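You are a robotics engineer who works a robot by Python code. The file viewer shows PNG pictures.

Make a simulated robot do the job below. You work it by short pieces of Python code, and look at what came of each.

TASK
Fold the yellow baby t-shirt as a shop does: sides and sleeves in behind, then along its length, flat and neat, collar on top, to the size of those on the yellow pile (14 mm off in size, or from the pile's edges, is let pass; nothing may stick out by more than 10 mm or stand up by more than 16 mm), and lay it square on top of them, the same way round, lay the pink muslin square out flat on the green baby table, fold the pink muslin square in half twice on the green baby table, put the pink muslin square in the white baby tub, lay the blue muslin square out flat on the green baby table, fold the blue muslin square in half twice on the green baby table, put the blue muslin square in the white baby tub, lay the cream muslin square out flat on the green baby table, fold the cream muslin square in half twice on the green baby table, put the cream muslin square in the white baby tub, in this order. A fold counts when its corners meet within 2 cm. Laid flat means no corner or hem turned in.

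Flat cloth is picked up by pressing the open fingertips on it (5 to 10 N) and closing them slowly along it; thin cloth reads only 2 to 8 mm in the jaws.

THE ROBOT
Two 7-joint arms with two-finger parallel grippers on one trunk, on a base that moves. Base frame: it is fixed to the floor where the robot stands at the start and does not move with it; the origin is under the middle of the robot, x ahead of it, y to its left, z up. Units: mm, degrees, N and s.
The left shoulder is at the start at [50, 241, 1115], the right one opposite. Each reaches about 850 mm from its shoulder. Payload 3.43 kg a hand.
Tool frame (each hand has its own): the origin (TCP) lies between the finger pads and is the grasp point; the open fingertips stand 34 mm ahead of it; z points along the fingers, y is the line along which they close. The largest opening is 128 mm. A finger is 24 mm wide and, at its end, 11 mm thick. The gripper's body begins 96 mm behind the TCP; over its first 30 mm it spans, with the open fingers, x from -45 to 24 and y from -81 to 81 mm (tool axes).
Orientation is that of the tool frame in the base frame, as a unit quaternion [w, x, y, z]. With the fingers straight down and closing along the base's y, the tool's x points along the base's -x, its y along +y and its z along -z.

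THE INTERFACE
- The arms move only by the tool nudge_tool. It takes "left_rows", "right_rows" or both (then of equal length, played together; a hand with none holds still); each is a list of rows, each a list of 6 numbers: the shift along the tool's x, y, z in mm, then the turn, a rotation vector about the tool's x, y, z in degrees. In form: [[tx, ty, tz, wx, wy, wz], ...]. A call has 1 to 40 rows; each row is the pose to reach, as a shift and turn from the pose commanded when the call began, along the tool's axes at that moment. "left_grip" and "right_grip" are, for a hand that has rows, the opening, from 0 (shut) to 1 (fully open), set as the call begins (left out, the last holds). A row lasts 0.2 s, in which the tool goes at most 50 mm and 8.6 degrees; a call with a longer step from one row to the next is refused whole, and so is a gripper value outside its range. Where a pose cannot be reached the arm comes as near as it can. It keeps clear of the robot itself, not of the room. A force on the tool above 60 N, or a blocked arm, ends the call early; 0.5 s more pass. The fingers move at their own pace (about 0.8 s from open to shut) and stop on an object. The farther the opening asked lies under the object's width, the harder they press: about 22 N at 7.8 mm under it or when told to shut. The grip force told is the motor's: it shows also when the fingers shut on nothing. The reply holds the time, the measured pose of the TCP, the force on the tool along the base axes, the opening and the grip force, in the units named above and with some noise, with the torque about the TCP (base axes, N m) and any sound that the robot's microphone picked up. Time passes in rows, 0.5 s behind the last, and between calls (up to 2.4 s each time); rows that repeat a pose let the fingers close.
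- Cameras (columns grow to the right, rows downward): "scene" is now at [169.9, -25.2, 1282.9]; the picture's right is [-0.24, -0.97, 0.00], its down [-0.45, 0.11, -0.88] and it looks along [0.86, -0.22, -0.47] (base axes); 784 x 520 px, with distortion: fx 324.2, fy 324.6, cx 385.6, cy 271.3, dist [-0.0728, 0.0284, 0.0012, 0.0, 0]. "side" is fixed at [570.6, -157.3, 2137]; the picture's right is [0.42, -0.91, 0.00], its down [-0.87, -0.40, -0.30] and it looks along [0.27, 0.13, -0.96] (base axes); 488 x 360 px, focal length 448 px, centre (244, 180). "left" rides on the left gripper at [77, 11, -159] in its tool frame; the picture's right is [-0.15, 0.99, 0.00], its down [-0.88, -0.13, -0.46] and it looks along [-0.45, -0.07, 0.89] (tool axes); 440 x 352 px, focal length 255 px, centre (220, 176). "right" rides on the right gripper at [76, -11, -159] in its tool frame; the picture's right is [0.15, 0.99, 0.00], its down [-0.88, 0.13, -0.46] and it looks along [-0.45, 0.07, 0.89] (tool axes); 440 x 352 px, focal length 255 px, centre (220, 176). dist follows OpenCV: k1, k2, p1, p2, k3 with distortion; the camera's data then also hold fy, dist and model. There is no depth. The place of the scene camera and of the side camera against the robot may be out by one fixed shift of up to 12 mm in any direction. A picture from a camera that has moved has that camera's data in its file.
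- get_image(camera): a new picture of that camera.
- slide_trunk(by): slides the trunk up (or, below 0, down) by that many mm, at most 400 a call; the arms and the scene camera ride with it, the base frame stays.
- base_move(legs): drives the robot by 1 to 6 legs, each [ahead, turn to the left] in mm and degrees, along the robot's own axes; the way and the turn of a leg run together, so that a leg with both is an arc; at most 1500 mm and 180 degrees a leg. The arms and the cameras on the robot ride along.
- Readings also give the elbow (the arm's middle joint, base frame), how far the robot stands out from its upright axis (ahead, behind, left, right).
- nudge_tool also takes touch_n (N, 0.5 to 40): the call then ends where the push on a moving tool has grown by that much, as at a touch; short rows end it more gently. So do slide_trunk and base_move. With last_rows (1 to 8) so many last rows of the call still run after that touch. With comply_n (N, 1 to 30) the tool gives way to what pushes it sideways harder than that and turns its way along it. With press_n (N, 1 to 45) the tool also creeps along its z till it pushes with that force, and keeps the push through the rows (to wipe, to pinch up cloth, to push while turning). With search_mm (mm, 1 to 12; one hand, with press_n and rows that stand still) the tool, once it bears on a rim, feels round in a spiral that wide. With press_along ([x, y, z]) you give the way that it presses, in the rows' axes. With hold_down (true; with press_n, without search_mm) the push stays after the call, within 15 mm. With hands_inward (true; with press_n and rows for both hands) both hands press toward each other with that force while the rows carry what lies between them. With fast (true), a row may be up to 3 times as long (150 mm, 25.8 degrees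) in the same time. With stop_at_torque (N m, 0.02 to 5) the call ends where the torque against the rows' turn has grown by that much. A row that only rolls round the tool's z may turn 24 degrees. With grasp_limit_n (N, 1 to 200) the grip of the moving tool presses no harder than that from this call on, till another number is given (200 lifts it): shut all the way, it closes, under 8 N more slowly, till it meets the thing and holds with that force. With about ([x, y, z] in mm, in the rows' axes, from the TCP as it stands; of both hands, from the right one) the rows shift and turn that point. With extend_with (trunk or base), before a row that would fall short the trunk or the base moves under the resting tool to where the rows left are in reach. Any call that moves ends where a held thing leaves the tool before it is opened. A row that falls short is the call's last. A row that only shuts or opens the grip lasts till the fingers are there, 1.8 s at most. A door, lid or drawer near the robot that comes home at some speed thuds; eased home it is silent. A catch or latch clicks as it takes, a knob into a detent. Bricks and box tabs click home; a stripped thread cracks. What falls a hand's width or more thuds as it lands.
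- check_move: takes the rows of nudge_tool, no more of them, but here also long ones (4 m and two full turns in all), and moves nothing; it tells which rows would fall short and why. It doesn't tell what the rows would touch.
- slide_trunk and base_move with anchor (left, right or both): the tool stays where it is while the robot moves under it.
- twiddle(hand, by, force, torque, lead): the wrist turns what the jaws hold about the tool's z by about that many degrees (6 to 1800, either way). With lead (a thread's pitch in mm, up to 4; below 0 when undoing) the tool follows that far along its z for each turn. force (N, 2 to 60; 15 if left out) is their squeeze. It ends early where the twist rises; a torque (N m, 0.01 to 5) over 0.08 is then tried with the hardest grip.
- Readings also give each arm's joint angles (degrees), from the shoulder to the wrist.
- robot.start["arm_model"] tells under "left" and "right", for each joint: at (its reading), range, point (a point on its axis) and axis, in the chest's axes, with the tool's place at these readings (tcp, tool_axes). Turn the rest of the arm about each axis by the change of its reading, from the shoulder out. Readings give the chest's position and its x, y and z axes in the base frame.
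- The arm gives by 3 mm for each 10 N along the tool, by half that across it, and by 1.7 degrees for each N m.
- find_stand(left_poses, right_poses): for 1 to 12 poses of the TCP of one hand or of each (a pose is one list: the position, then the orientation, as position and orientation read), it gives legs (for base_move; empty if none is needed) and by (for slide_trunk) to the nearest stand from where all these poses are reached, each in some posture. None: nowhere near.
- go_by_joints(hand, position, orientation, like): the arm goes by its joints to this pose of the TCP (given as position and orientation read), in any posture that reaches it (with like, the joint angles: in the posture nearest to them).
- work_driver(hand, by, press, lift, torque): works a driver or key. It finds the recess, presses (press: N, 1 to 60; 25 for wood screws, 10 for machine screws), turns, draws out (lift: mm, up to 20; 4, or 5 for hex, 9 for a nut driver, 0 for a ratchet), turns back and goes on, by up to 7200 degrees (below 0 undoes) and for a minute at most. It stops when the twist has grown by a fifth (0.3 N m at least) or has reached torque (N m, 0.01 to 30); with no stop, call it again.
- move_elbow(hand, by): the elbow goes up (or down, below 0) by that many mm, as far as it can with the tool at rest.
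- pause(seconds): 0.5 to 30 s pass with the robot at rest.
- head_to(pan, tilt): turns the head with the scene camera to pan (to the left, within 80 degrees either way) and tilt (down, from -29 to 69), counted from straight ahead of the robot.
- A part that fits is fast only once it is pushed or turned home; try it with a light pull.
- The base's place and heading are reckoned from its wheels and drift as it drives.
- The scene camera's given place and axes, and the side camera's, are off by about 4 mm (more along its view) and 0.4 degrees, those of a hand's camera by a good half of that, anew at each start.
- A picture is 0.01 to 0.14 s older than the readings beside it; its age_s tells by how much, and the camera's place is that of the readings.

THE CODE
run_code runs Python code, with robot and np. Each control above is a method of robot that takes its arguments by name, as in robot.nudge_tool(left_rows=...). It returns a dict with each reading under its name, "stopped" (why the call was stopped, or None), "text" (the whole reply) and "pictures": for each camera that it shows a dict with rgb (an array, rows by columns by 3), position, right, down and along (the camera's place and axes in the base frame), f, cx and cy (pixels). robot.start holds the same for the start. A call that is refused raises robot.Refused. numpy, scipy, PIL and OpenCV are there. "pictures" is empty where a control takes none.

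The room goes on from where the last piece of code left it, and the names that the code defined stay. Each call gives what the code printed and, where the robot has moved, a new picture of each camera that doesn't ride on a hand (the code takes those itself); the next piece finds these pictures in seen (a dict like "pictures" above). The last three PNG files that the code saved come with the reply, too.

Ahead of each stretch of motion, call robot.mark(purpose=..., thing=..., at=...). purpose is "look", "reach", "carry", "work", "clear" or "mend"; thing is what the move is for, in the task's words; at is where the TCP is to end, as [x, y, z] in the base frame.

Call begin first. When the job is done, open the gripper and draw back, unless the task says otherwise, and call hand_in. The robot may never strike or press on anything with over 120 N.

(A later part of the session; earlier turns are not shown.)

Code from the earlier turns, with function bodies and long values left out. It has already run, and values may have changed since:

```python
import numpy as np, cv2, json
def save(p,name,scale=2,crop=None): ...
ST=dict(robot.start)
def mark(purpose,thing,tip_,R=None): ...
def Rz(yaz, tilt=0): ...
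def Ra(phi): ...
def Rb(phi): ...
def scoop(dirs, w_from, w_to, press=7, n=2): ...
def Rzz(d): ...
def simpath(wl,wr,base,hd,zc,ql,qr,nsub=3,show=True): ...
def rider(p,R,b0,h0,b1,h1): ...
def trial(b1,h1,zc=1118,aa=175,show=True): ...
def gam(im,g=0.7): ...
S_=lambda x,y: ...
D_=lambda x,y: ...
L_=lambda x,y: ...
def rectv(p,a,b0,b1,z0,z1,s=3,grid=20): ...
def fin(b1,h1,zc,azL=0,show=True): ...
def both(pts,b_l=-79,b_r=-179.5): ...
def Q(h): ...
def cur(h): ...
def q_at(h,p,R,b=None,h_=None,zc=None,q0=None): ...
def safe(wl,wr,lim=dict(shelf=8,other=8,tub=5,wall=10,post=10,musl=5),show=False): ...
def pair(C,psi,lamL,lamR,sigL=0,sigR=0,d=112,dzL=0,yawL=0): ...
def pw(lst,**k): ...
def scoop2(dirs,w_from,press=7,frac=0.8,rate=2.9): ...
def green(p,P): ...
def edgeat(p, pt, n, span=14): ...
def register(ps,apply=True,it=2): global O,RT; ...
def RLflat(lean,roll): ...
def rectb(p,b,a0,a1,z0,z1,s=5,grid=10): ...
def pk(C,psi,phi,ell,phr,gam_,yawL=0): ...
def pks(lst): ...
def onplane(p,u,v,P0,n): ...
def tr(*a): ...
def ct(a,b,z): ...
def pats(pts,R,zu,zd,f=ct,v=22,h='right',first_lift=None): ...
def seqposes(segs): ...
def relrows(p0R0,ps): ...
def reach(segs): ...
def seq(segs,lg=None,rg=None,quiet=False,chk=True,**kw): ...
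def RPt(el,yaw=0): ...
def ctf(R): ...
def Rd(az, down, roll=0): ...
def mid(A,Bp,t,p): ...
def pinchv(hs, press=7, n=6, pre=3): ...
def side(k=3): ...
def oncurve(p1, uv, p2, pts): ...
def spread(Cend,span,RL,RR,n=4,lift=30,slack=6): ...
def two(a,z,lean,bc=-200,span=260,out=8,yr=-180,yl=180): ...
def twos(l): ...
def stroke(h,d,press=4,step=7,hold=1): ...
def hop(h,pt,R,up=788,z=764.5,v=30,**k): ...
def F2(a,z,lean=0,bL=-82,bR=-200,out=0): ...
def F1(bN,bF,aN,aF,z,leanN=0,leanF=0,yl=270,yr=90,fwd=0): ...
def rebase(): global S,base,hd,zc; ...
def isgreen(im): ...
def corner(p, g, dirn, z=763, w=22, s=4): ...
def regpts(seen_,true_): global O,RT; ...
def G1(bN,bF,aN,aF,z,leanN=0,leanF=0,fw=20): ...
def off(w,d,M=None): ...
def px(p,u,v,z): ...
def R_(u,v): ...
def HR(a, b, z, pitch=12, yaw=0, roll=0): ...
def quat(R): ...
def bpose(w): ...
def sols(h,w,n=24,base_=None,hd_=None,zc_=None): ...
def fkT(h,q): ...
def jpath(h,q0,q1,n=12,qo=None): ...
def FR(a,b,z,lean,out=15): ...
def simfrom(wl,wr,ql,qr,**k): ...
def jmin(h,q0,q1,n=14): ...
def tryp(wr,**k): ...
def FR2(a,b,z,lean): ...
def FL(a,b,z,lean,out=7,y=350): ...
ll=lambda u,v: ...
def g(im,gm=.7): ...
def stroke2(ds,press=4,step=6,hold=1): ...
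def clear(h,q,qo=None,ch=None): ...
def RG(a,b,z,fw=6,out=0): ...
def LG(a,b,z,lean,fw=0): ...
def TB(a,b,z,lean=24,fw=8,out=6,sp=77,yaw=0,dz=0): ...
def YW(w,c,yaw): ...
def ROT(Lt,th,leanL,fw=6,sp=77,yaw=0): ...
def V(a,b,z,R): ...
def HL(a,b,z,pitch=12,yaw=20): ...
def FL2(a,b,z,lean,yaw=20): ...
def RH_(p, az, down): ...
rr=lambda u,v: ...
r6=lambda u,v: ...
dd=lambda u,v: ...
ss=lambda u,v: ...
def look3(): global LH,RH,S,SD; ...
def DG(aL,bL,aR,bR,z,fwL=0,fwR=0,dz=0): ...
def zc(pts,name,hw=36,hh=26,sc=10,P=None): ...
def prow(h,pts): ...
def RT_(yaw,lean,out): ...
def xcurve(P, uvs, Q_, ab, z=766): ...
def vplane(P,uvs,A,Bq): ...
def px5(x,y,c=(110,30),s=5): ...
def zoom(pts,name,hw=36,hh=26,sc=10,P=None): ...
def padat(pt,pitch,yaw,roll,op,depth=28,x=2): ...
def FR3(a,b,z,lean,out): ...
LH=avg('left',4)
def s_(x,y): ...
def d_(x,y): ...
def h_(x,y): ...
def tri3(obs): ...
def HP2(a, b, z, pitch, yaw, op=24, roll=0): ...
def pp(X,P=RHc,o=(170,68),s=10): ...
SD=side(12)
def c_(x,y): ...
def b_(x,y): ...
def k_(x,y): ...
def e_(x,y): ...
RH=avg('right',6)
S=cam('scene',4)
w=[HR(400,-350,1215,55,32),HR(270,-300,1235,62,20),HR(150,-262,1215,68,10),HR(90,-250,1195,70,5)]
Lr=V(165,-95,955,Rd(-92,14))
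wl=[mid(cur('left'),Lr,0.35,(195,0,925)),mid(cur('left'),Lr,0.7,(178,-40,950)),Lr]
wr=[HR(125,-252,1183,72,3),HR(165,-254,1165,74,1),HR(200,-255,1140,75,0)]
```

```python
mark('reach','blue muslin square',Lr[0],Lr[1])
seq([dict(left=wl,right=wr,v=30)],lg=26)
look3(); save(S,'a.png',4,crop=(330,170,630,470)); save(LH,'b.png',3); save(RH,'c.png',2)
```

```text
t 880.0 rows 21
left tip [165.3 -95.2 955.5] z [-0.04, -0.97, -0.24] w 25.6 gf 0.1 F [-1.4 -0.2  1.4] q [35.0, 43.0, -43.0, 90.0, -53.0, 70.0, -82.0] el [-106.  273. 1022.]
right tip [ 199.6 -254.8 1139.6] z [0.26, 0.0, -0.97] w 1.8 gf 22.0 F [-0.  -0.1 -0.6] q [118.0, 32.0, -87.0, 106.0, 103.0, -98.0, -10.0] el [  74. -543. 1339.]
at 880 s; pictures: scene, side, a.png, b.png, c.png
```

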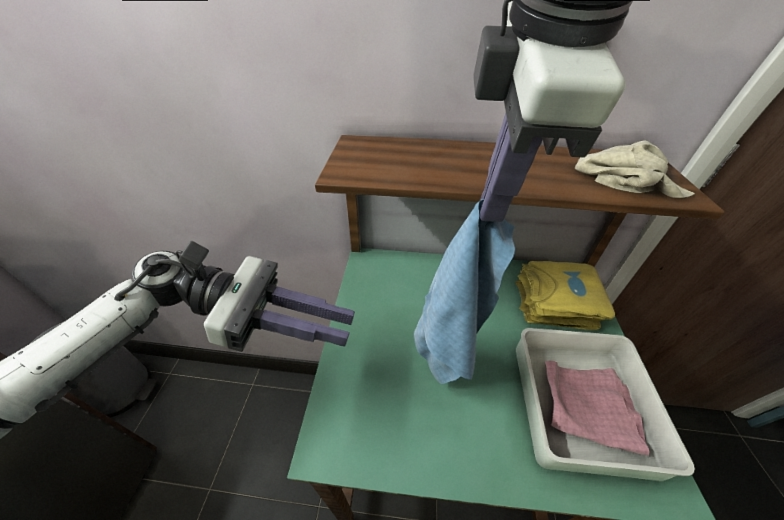

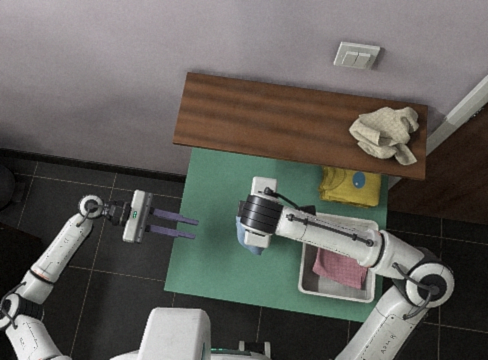

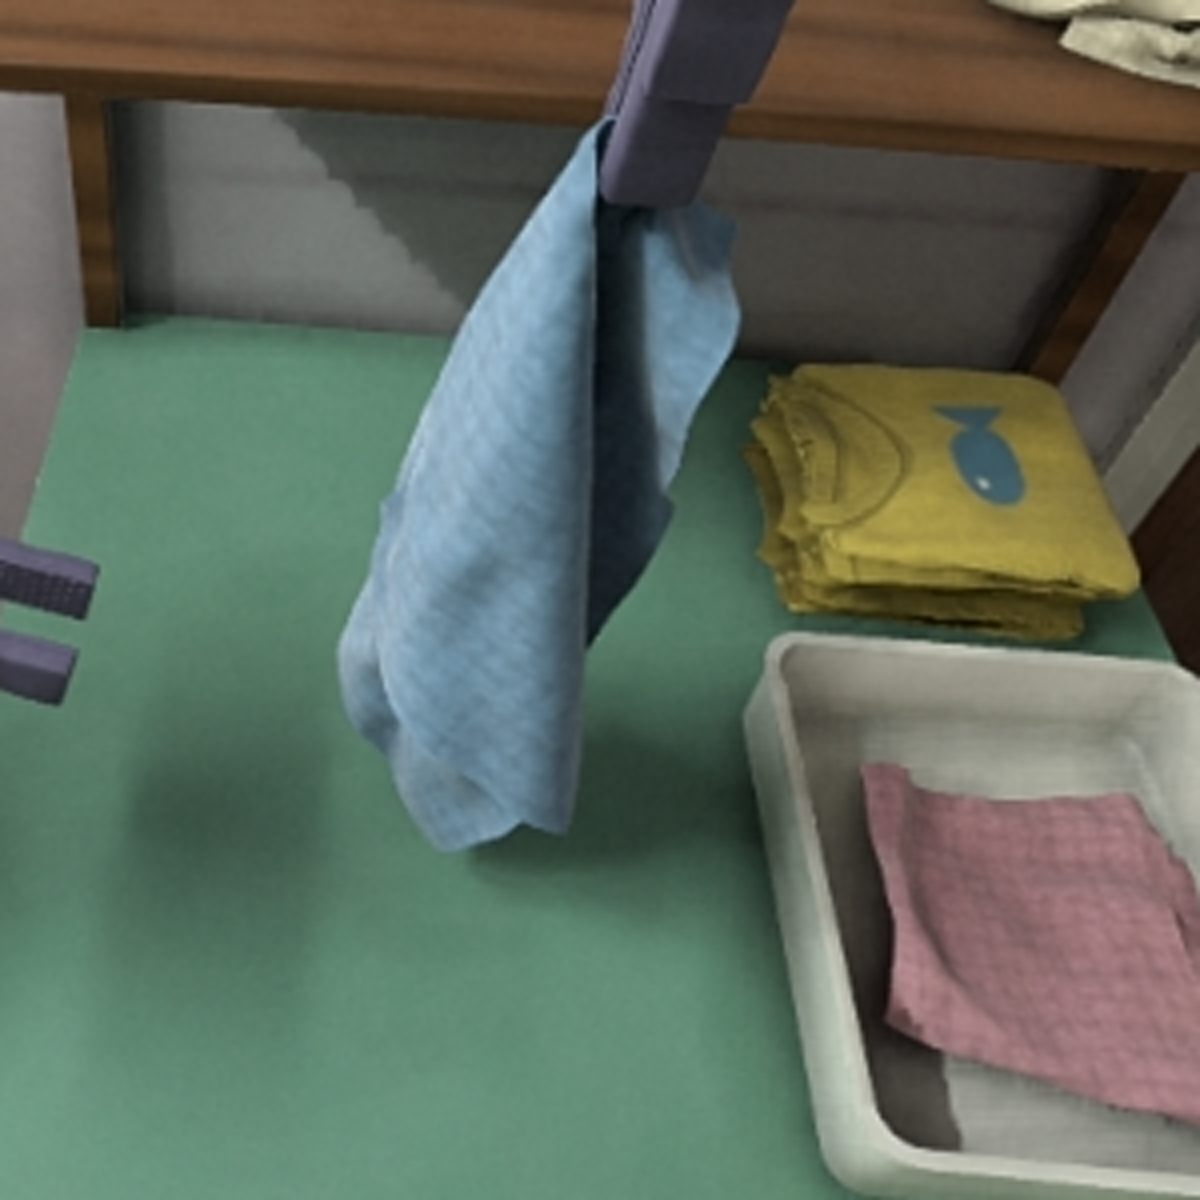

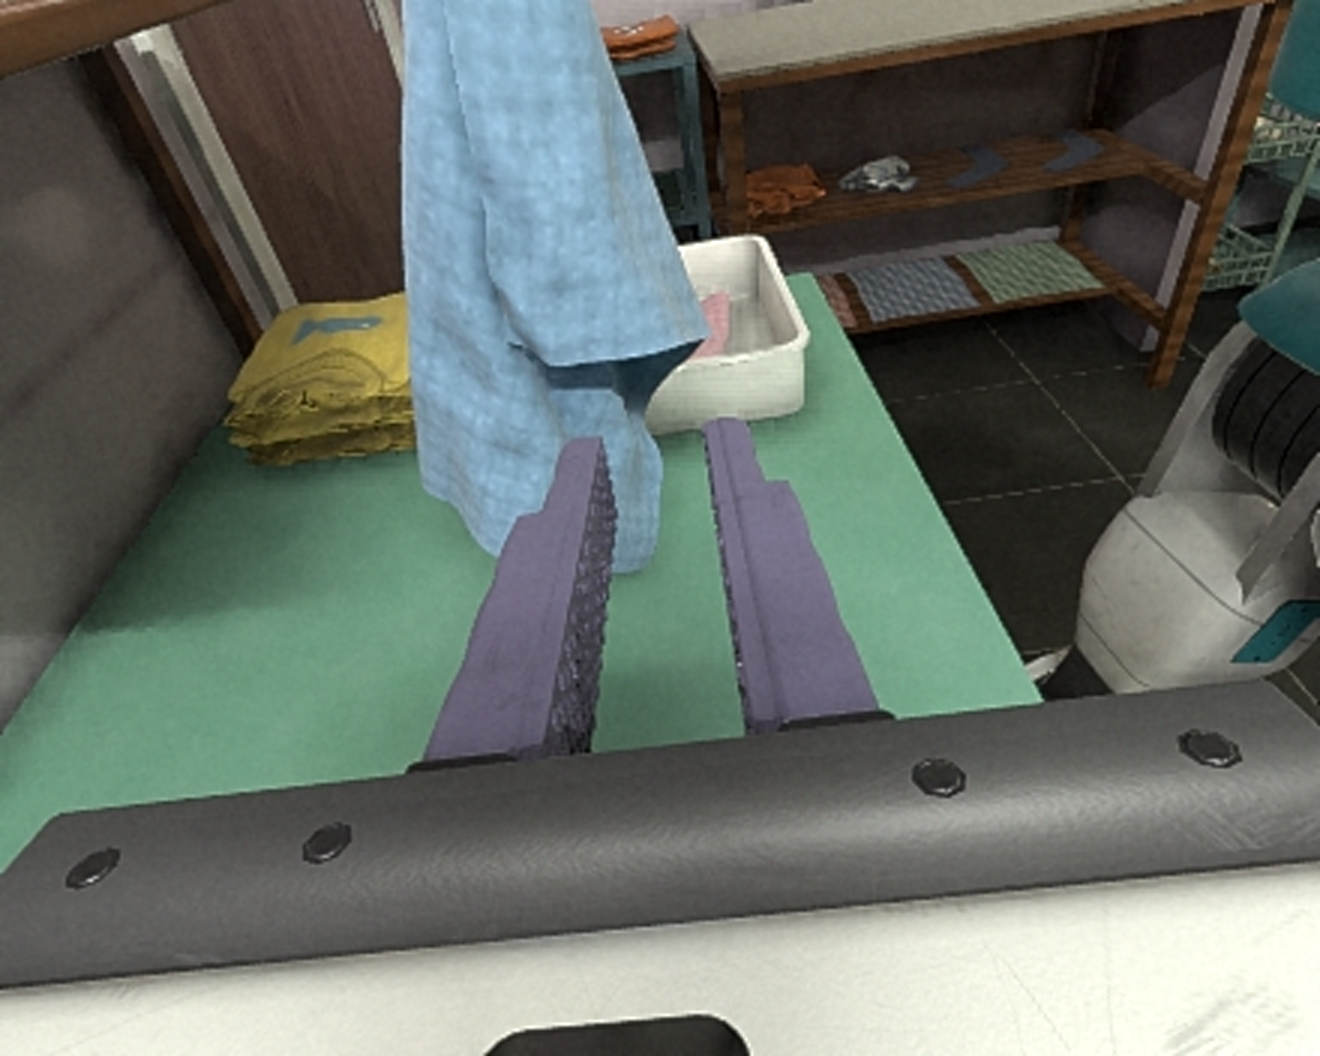

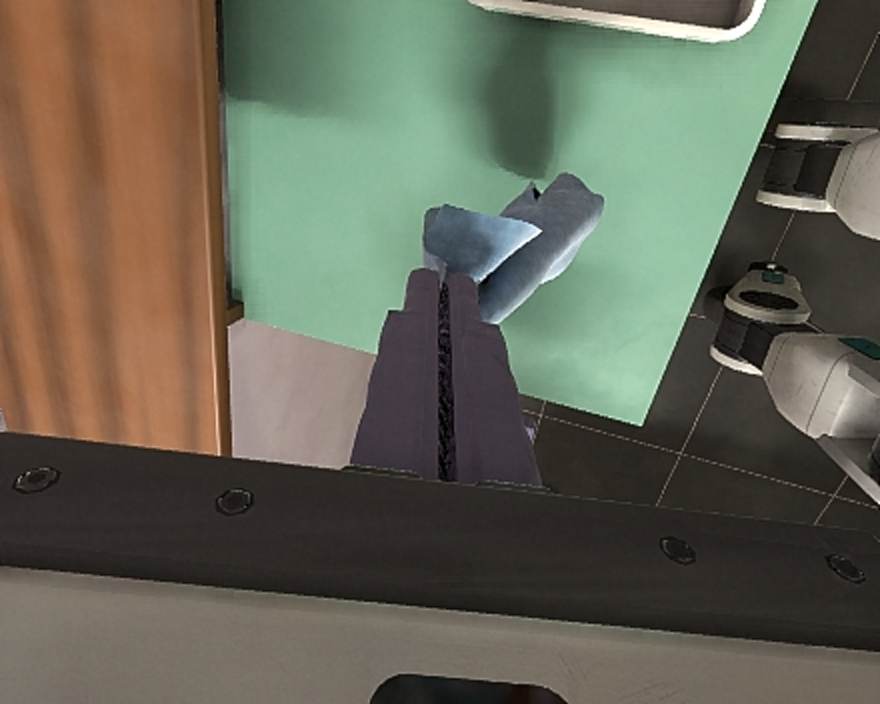

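```python
look3()
save(g(RH['rgb'][70:180,195:320],0.6),'a.png',9); save(g(S['rgb'][190:395,400:530],0.7),'b.png',6); save(g(LH['rgb'][0:200,120:250],0.8),'c.png',6)
```

```text
at 882 s; pictures: a.png, b.png, c.png
```

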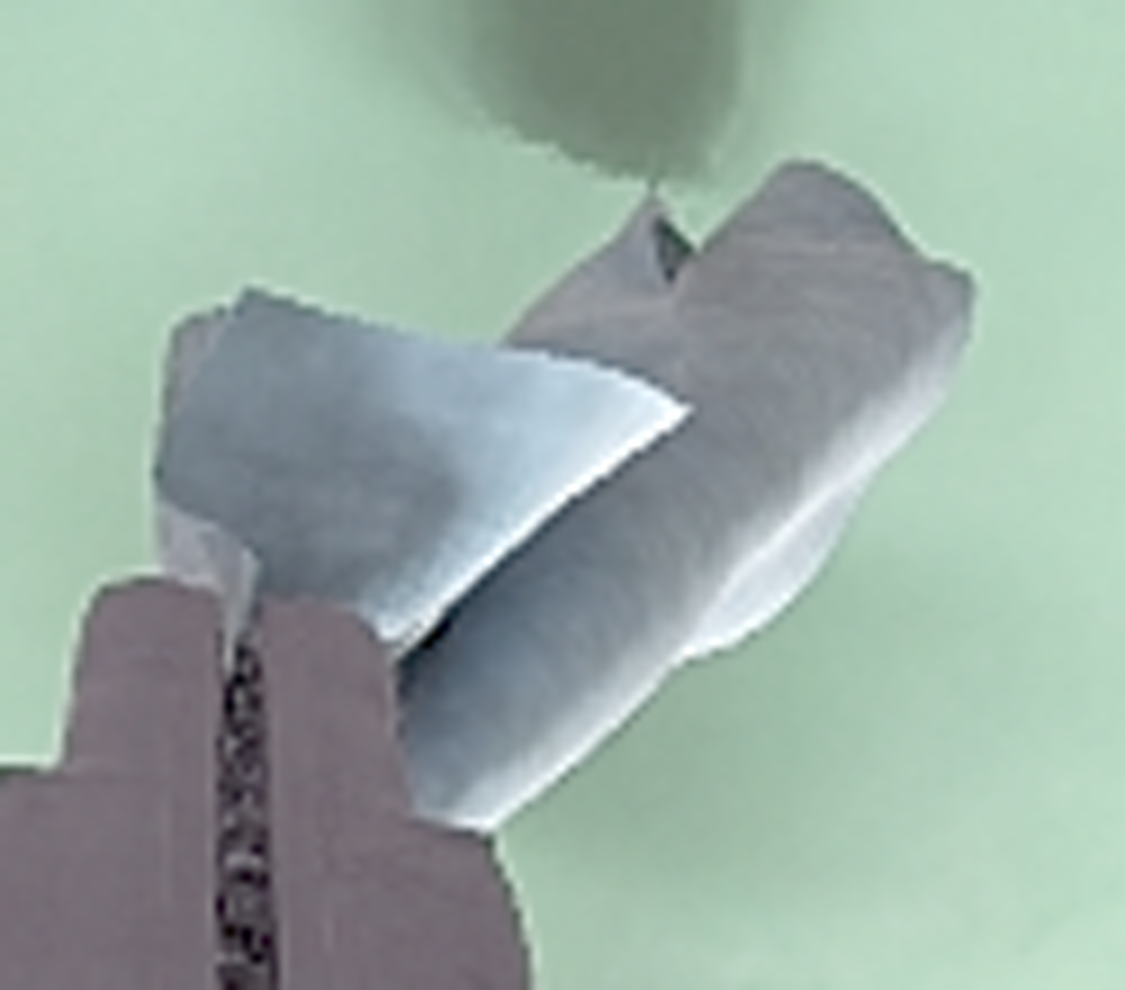

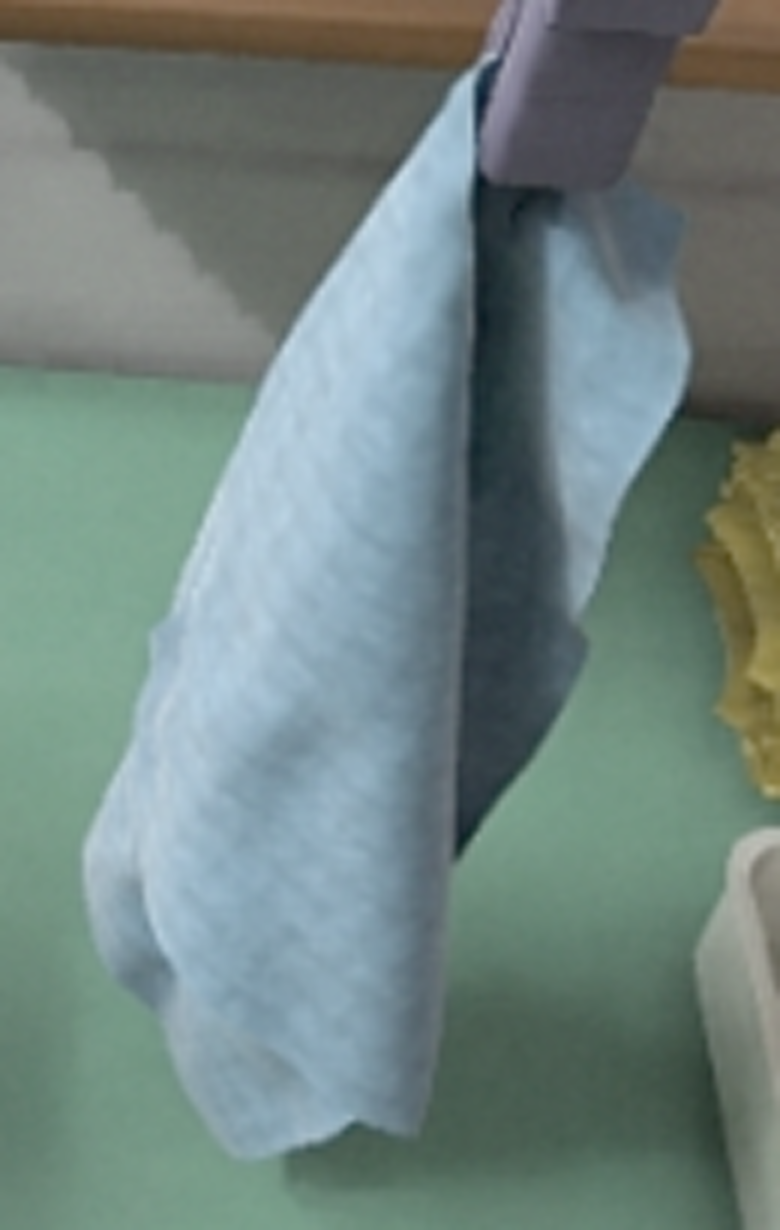

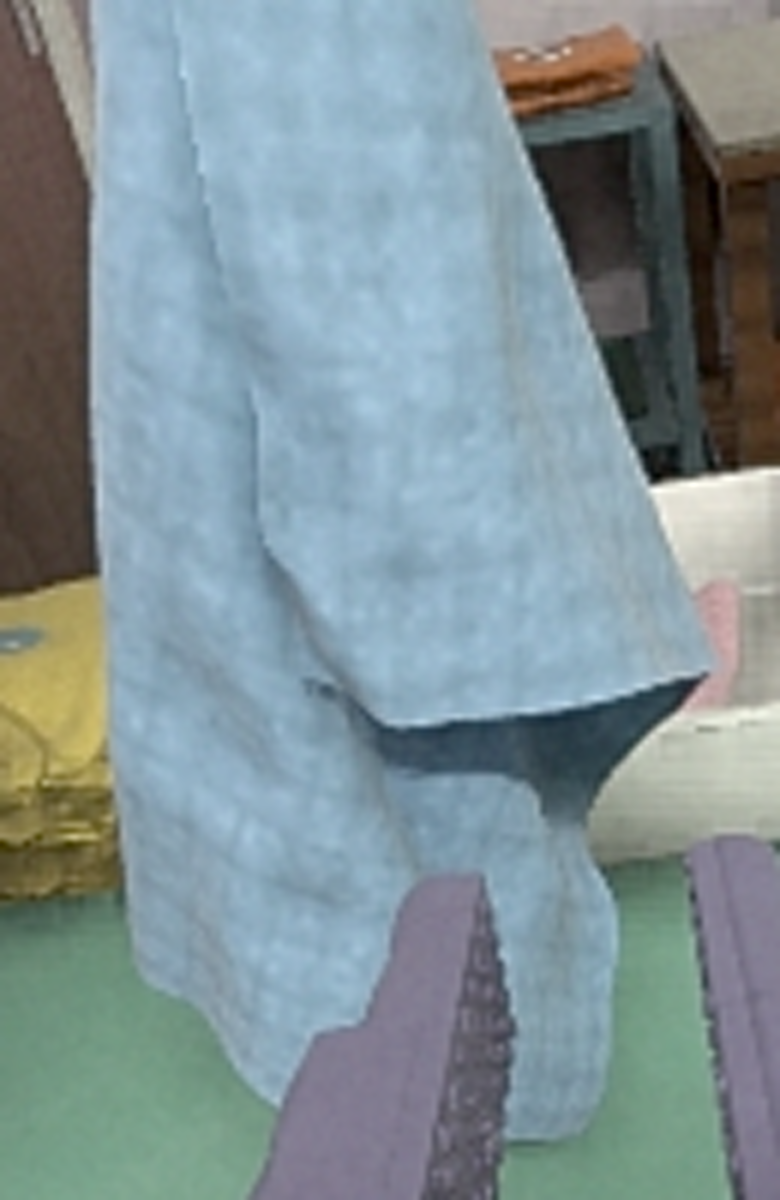

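```python
c=cur('right'); e=V(195,-262,1112,Rb(8)@Ra(6)@Rz(-88,0))
wr=[mid(c,e,0.5,(198,-258,1142)),mid(c,e,1,(196,-262,1138)),e]
print(reach([dict(right=wr,v=12)]))
safe(None,wr)
mark('work','blue muslin square',e[0],e[1])
seq([dict(right=wr[:2],v=12,w=7),dict(right=wr[2:],v=10)])
look3(); save(S,'a.png',4,crop=(330,170,630,470)); save(LH,'b.png',3); save(RH,'c.png',2)
```

```text
(18, 'every row is in reach')
{'shelf': 123.0, 'musl': 165.0, 'tub': 302.0, 'table': 182.0, 'wall': 282.0, 'post': 294.0, 'pile': 342.0, 'other': 204.0}
t 886.8 rows 21
right tip [ 195.1 -262.2 1111.8] z [0.14, 0.1, -0.98] w 1.8 gf 22.1 F [ 0.5 -1.2 -0.1] q [108.0, 38.0, -80.0, 106.0, 103.0, -98.0, -105.0] el [  81. -568. 1292.]
at 887 s; pictures: scene, side, a.png, b.png, c.png
```

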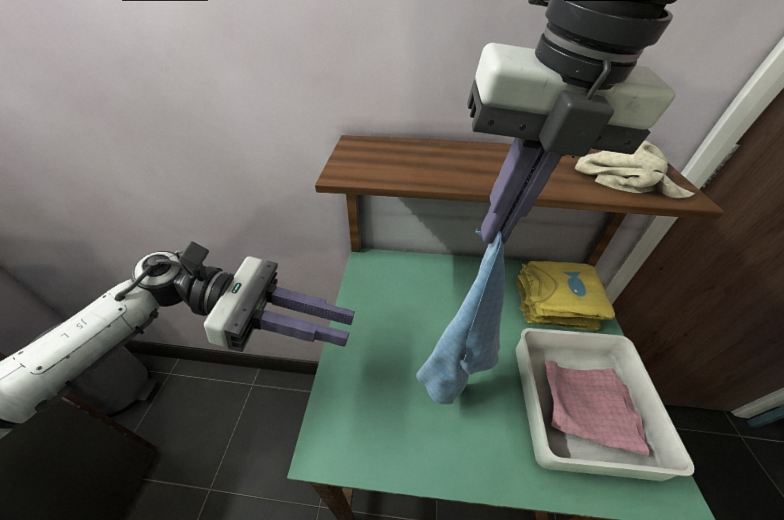

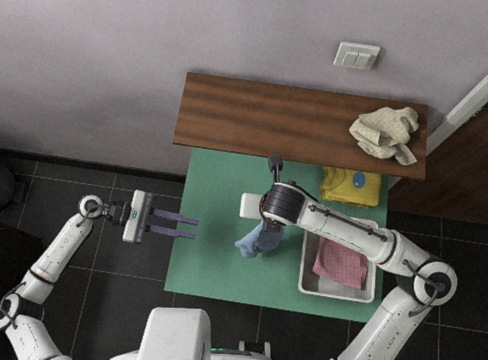

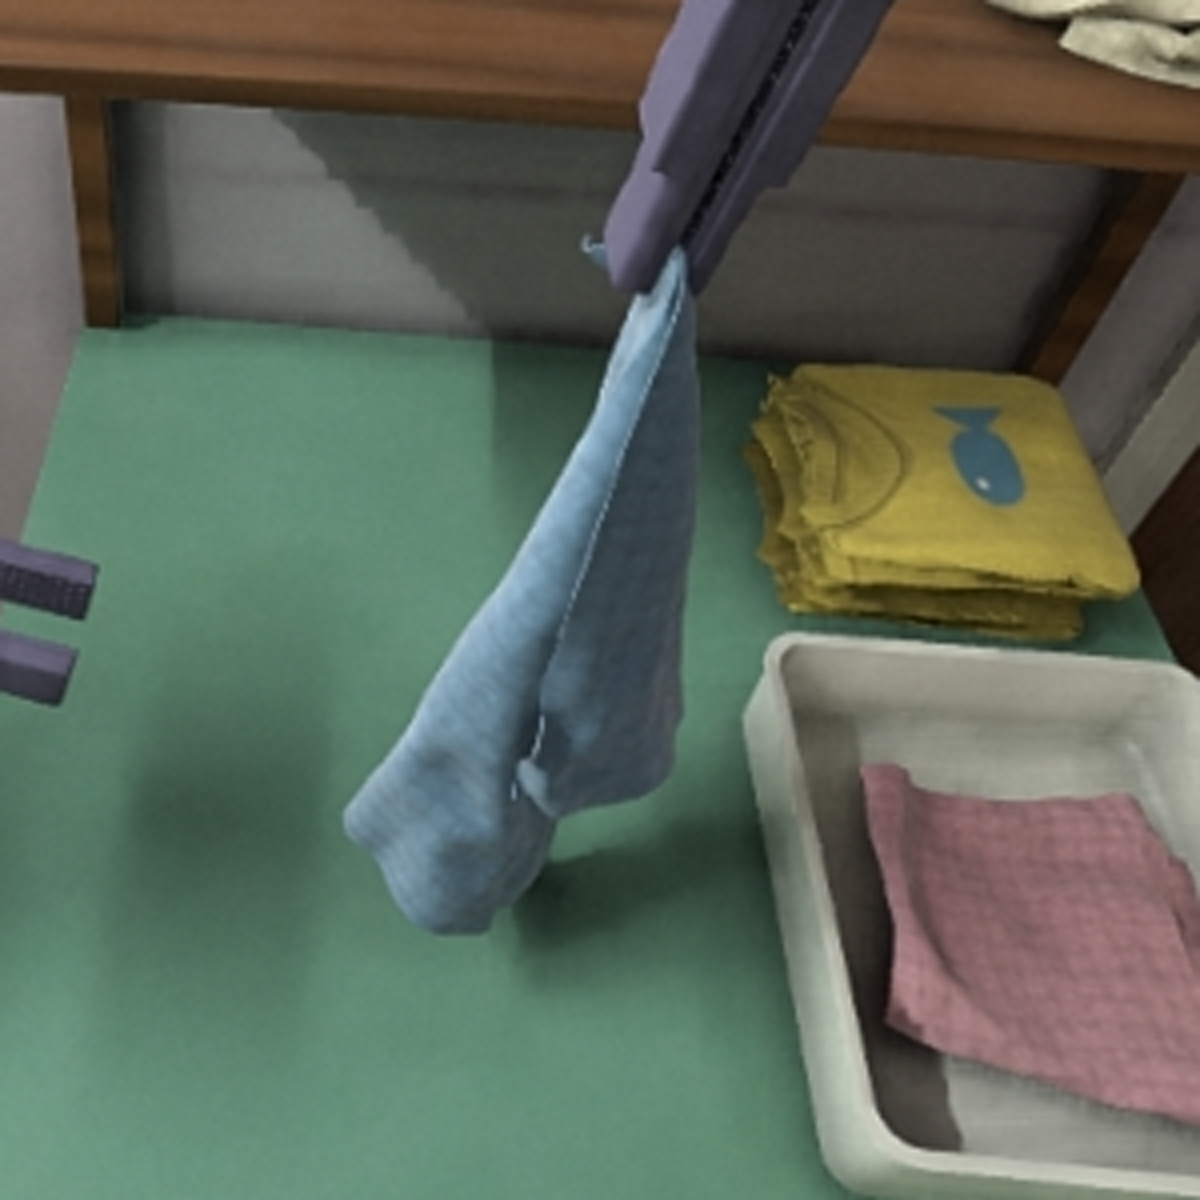

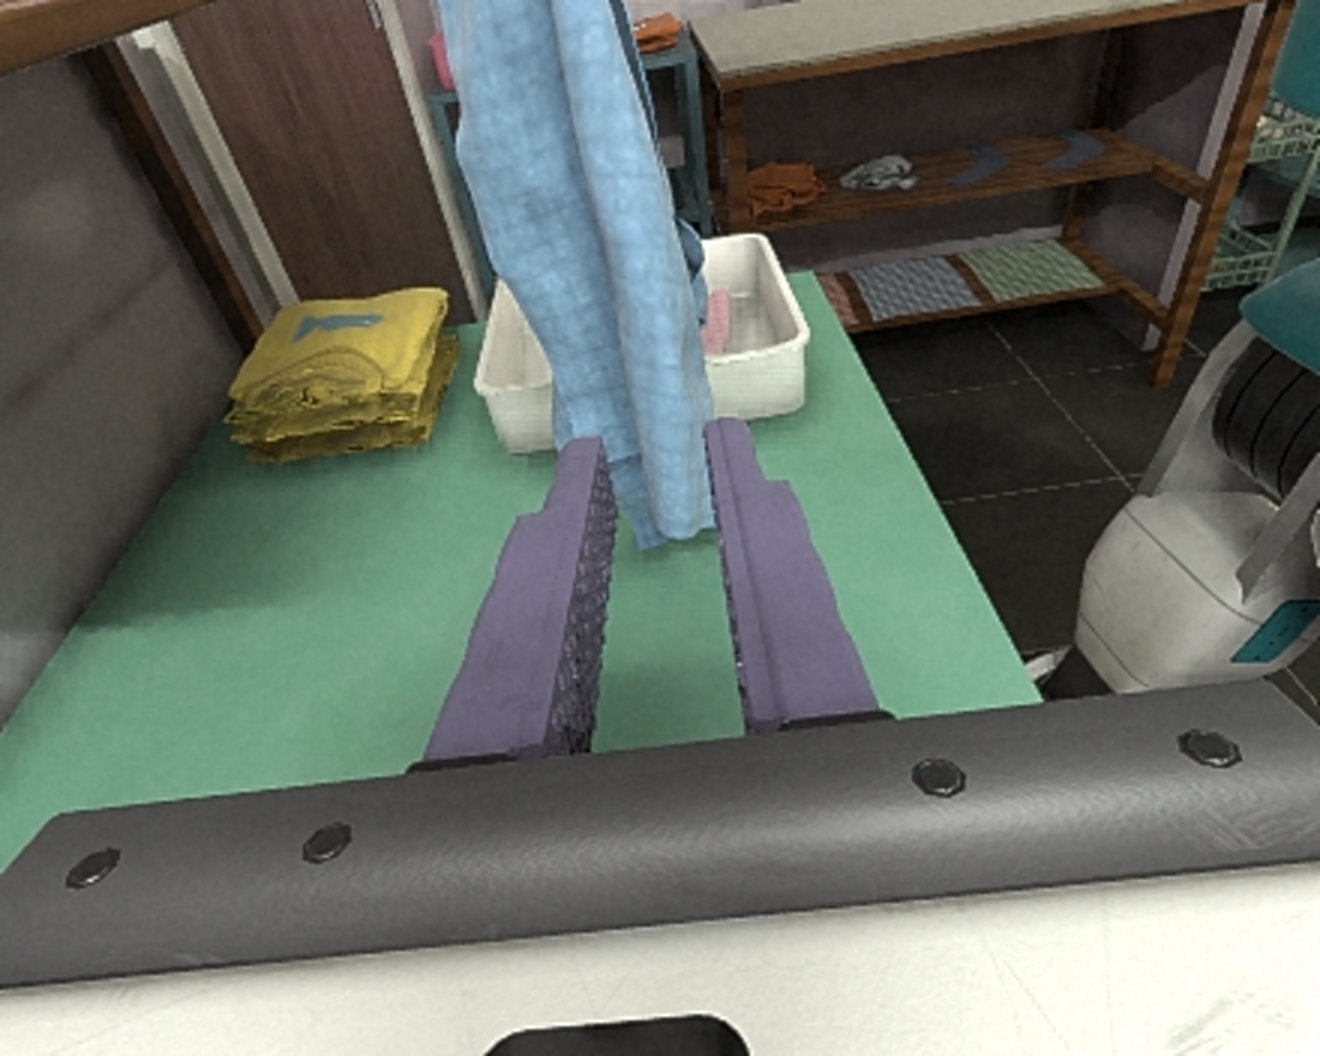

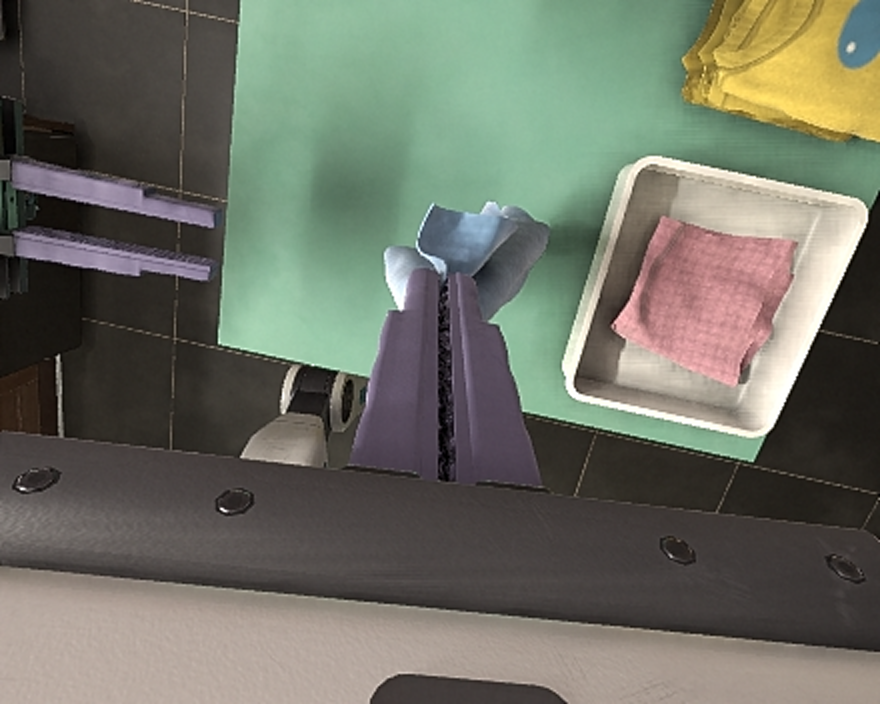

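```python
look3()
save(g(S['rgb'][300:410,410:510],0.6),'a.png',11); save(g(LH['rgb'][20:140,190:260],0.6),'b.png',10); save(g(SD['rgb'][200:275,220:300],0.7),'c.png',11)
print(ST['t'])
```

```text
886.8
at 888 s; pictures: a.png, b.png, c.png
```

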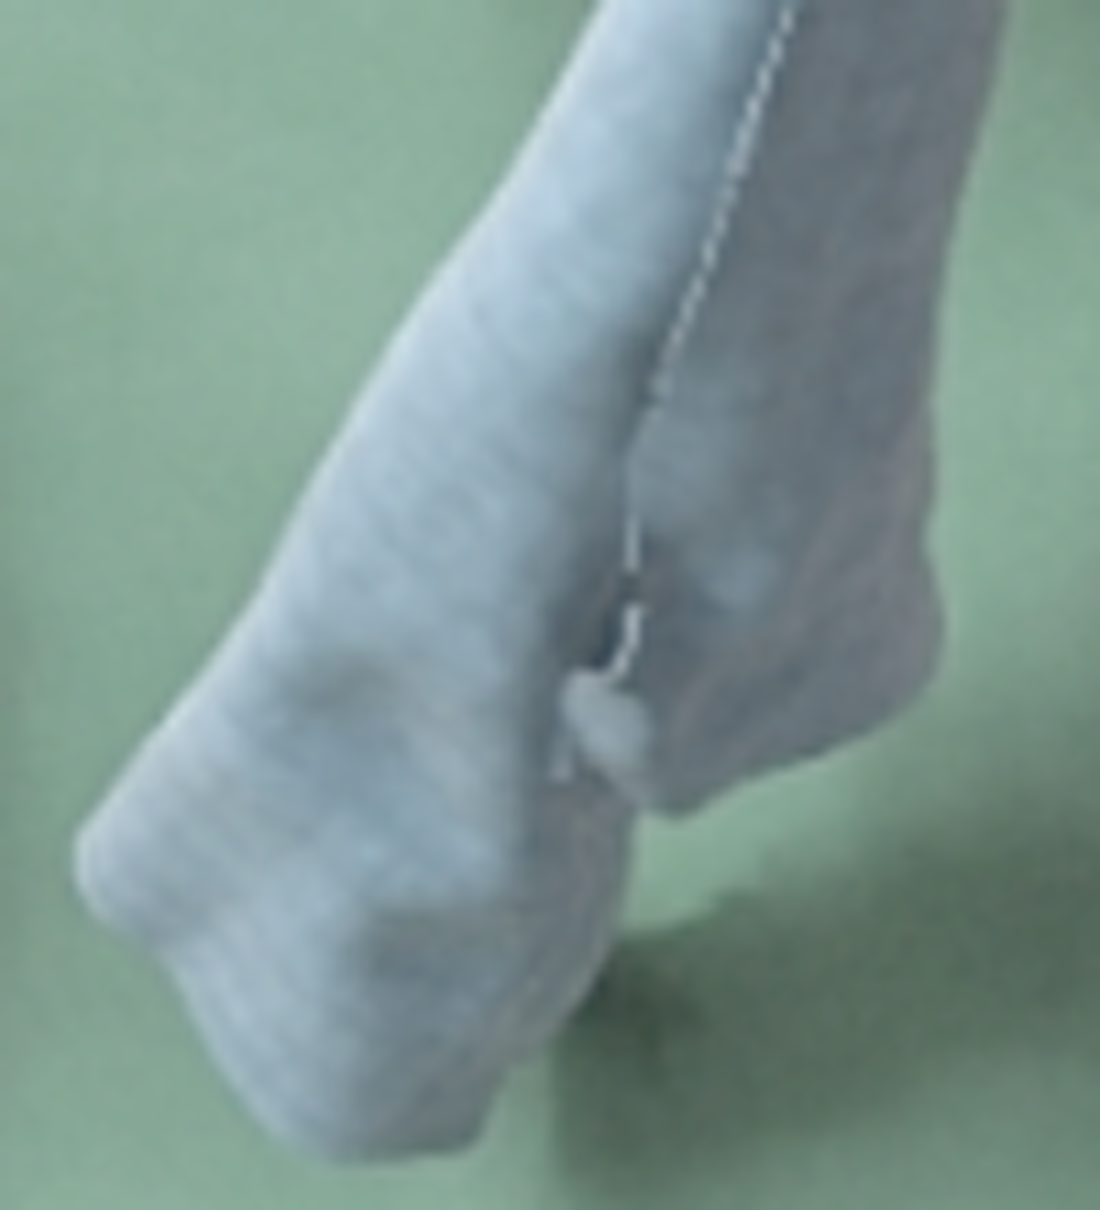

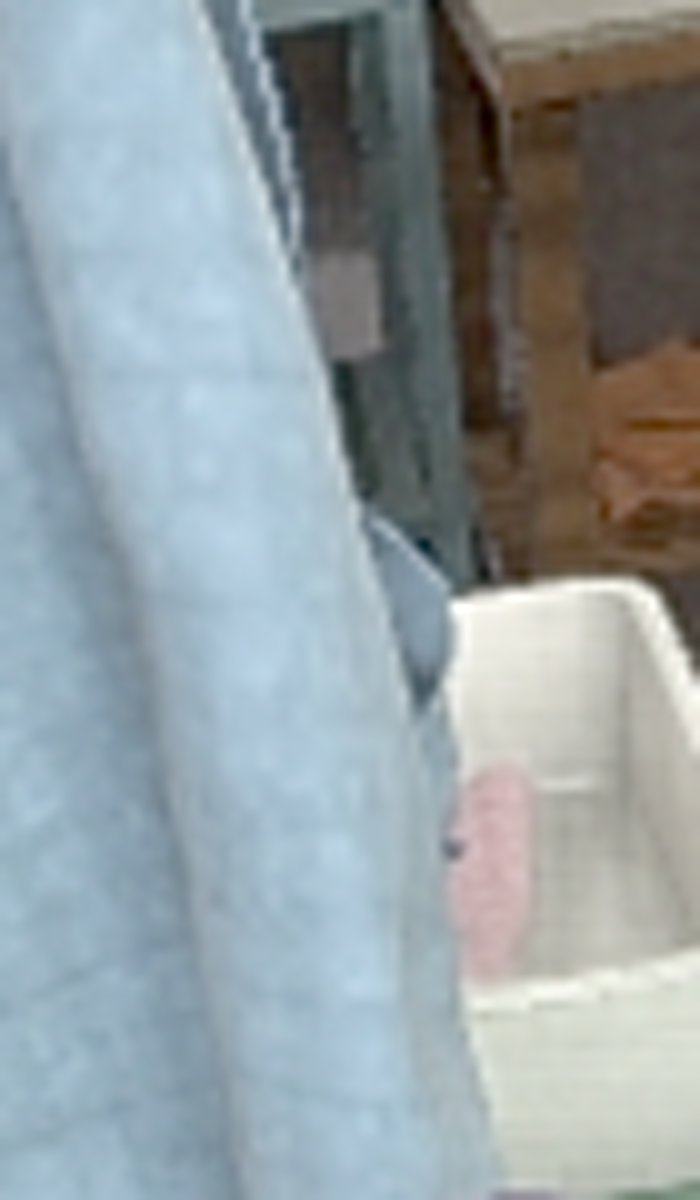

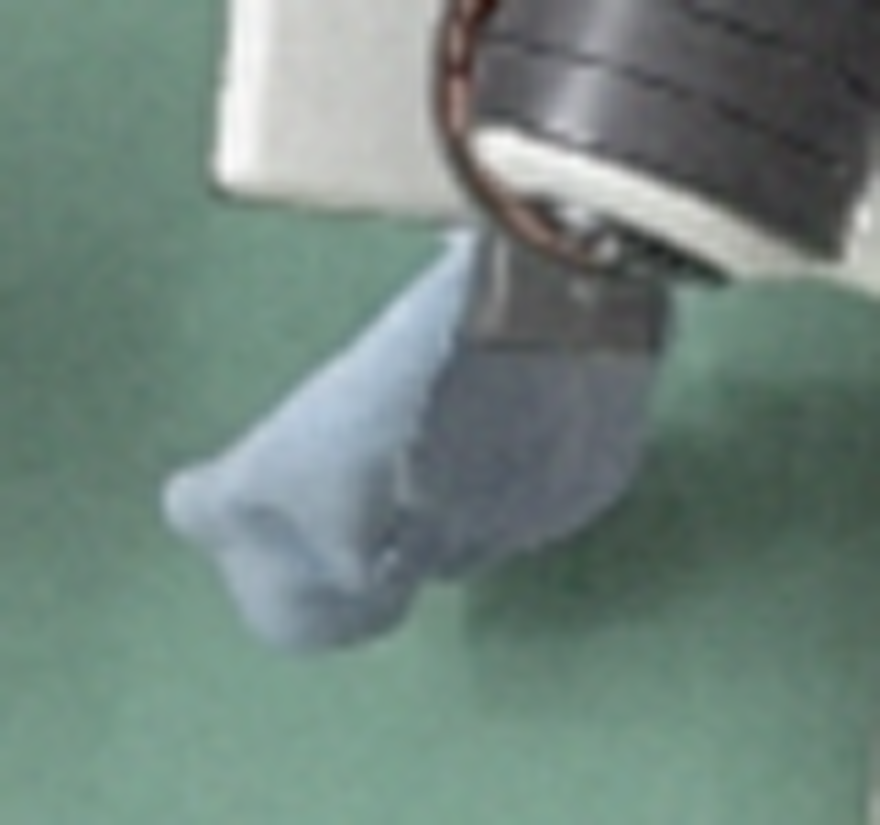

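```python
sa=lambda x,y:(410+x/11-0.5,300+y/11-0.5); lb=lambda x,y:(190+x/10-0.5,20+y/10-0.5); dc=lambda x,y:(220+x/11-0.5,200+y/11-0.5)
print('curl top',tri3([(S,sa(585,675)),(LH,lb(372,515))]))
print('tip',tri3([(S,sa(565,778)),(LH,lb(452,850))]))
print('bottom',tri3([(S,sa(680,818)),(SD,dc(450,580))]),tri3([(S,sa(680,818)),(LH,lb(455,620))]))
print('right fold',tri3([(S,sa(940,660)),(SD,dc(635,470))]))
print('body left',tri3([(S,sa(80,860)),(SD,dc(165,500))]),tri3([(S,sa(80,860)),(LH,(675/3,538/3))]))
print('body low',tri3([(S,sa(340,1160)),(SD,dc(300,650))]))
print('hem',tri3([(S,sa(660,385)),(LH,lb(300,230))]),tri3([(S,sa(745,140)),(LH,lb(245,0))]))
```

```text
curl top (array([ 137.7, -253.5,  957.4]), [8.9, 8.9])
tip (array([ 138.6, -256.4,  914.3]), [1.0, 1.0])
bottom (array([ 139.3, -273.6,  902.9]), [0.3, 0.3]) (array([ 128.7, -268. ,  937.7]), [7.4, 7.4])
right fold (array([ 175.9, -316.7,  887.3]), [0.4, 0.4])
body left (array([ 159. , -197.6,  837.6]), [0.3, 0.3]) (array([ 166.3, -198.9,  829.1]), [2.7, 2.7])
body low (array([ 128.2, -239. ,  811. ]), [0.8, 0.8])
hem (array([ 147.5, -254.4,  994.6]), [2.6, 2.6]) (array([ 155. , -258.1, 1022. ]), [3.5, 3.5])
at 888 s; pictures: none, as the robot has not moved
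```

```python
K=np.array([139,-256,918.]); Rl=Rd(-75,12); d_l=Rl[:,2]; n_l=np.array([0.966,0.259,0])
def KP(depth,n,dz=0): return (K+d_l*depth+n_l*n+np.array([0,0,dz+4]),Rl)
wl=[mid(cur('left'),KP(0,0),0.6,(112,-150,945)),KP(-55,-32),KP(-16,-27)]
print(reach([dict(left=wl+[KP(-12,-7),KP(24,-7)],v=30)]))
safe(wl+[KP(24,-7)],None)
mark('reach','blue muslin square',KP(24,-7)[0],Rl)
seq([dict(left=wl,v=28)],lg=30)
look3()
save(g(S['rgb'][300:420,390:510],0.6),'a.png',9); save(g(LH['rgb'][40:220,130:310],0.6),'b.png',6); save(g(SD['rgb'][200:275,220:300],0.7),'c.png',11)
```

```text
(11, 'every row is in reach')
{'shelf': 123.0, 'musl': 177.0, 'tub': 134.0, 'table': 136.0, 'wall': 283.0, 'post': 295.0, 'pile': 249.0, 'other': 147.0}
t 889.8 rows 9
left tip [ 108.6 -248.7  925.1] z [0.25, -0.95, -0.2] w 29.6 gf 0.1 F [-0.9  0.7  1.6] q [25.0, 39.0, -61.0, 116.0, -87.0, 23.0, -54.0] el [-136.  250.  983.]
at 890 s; pictures: scene, side, a.png, b.png, c.png
```

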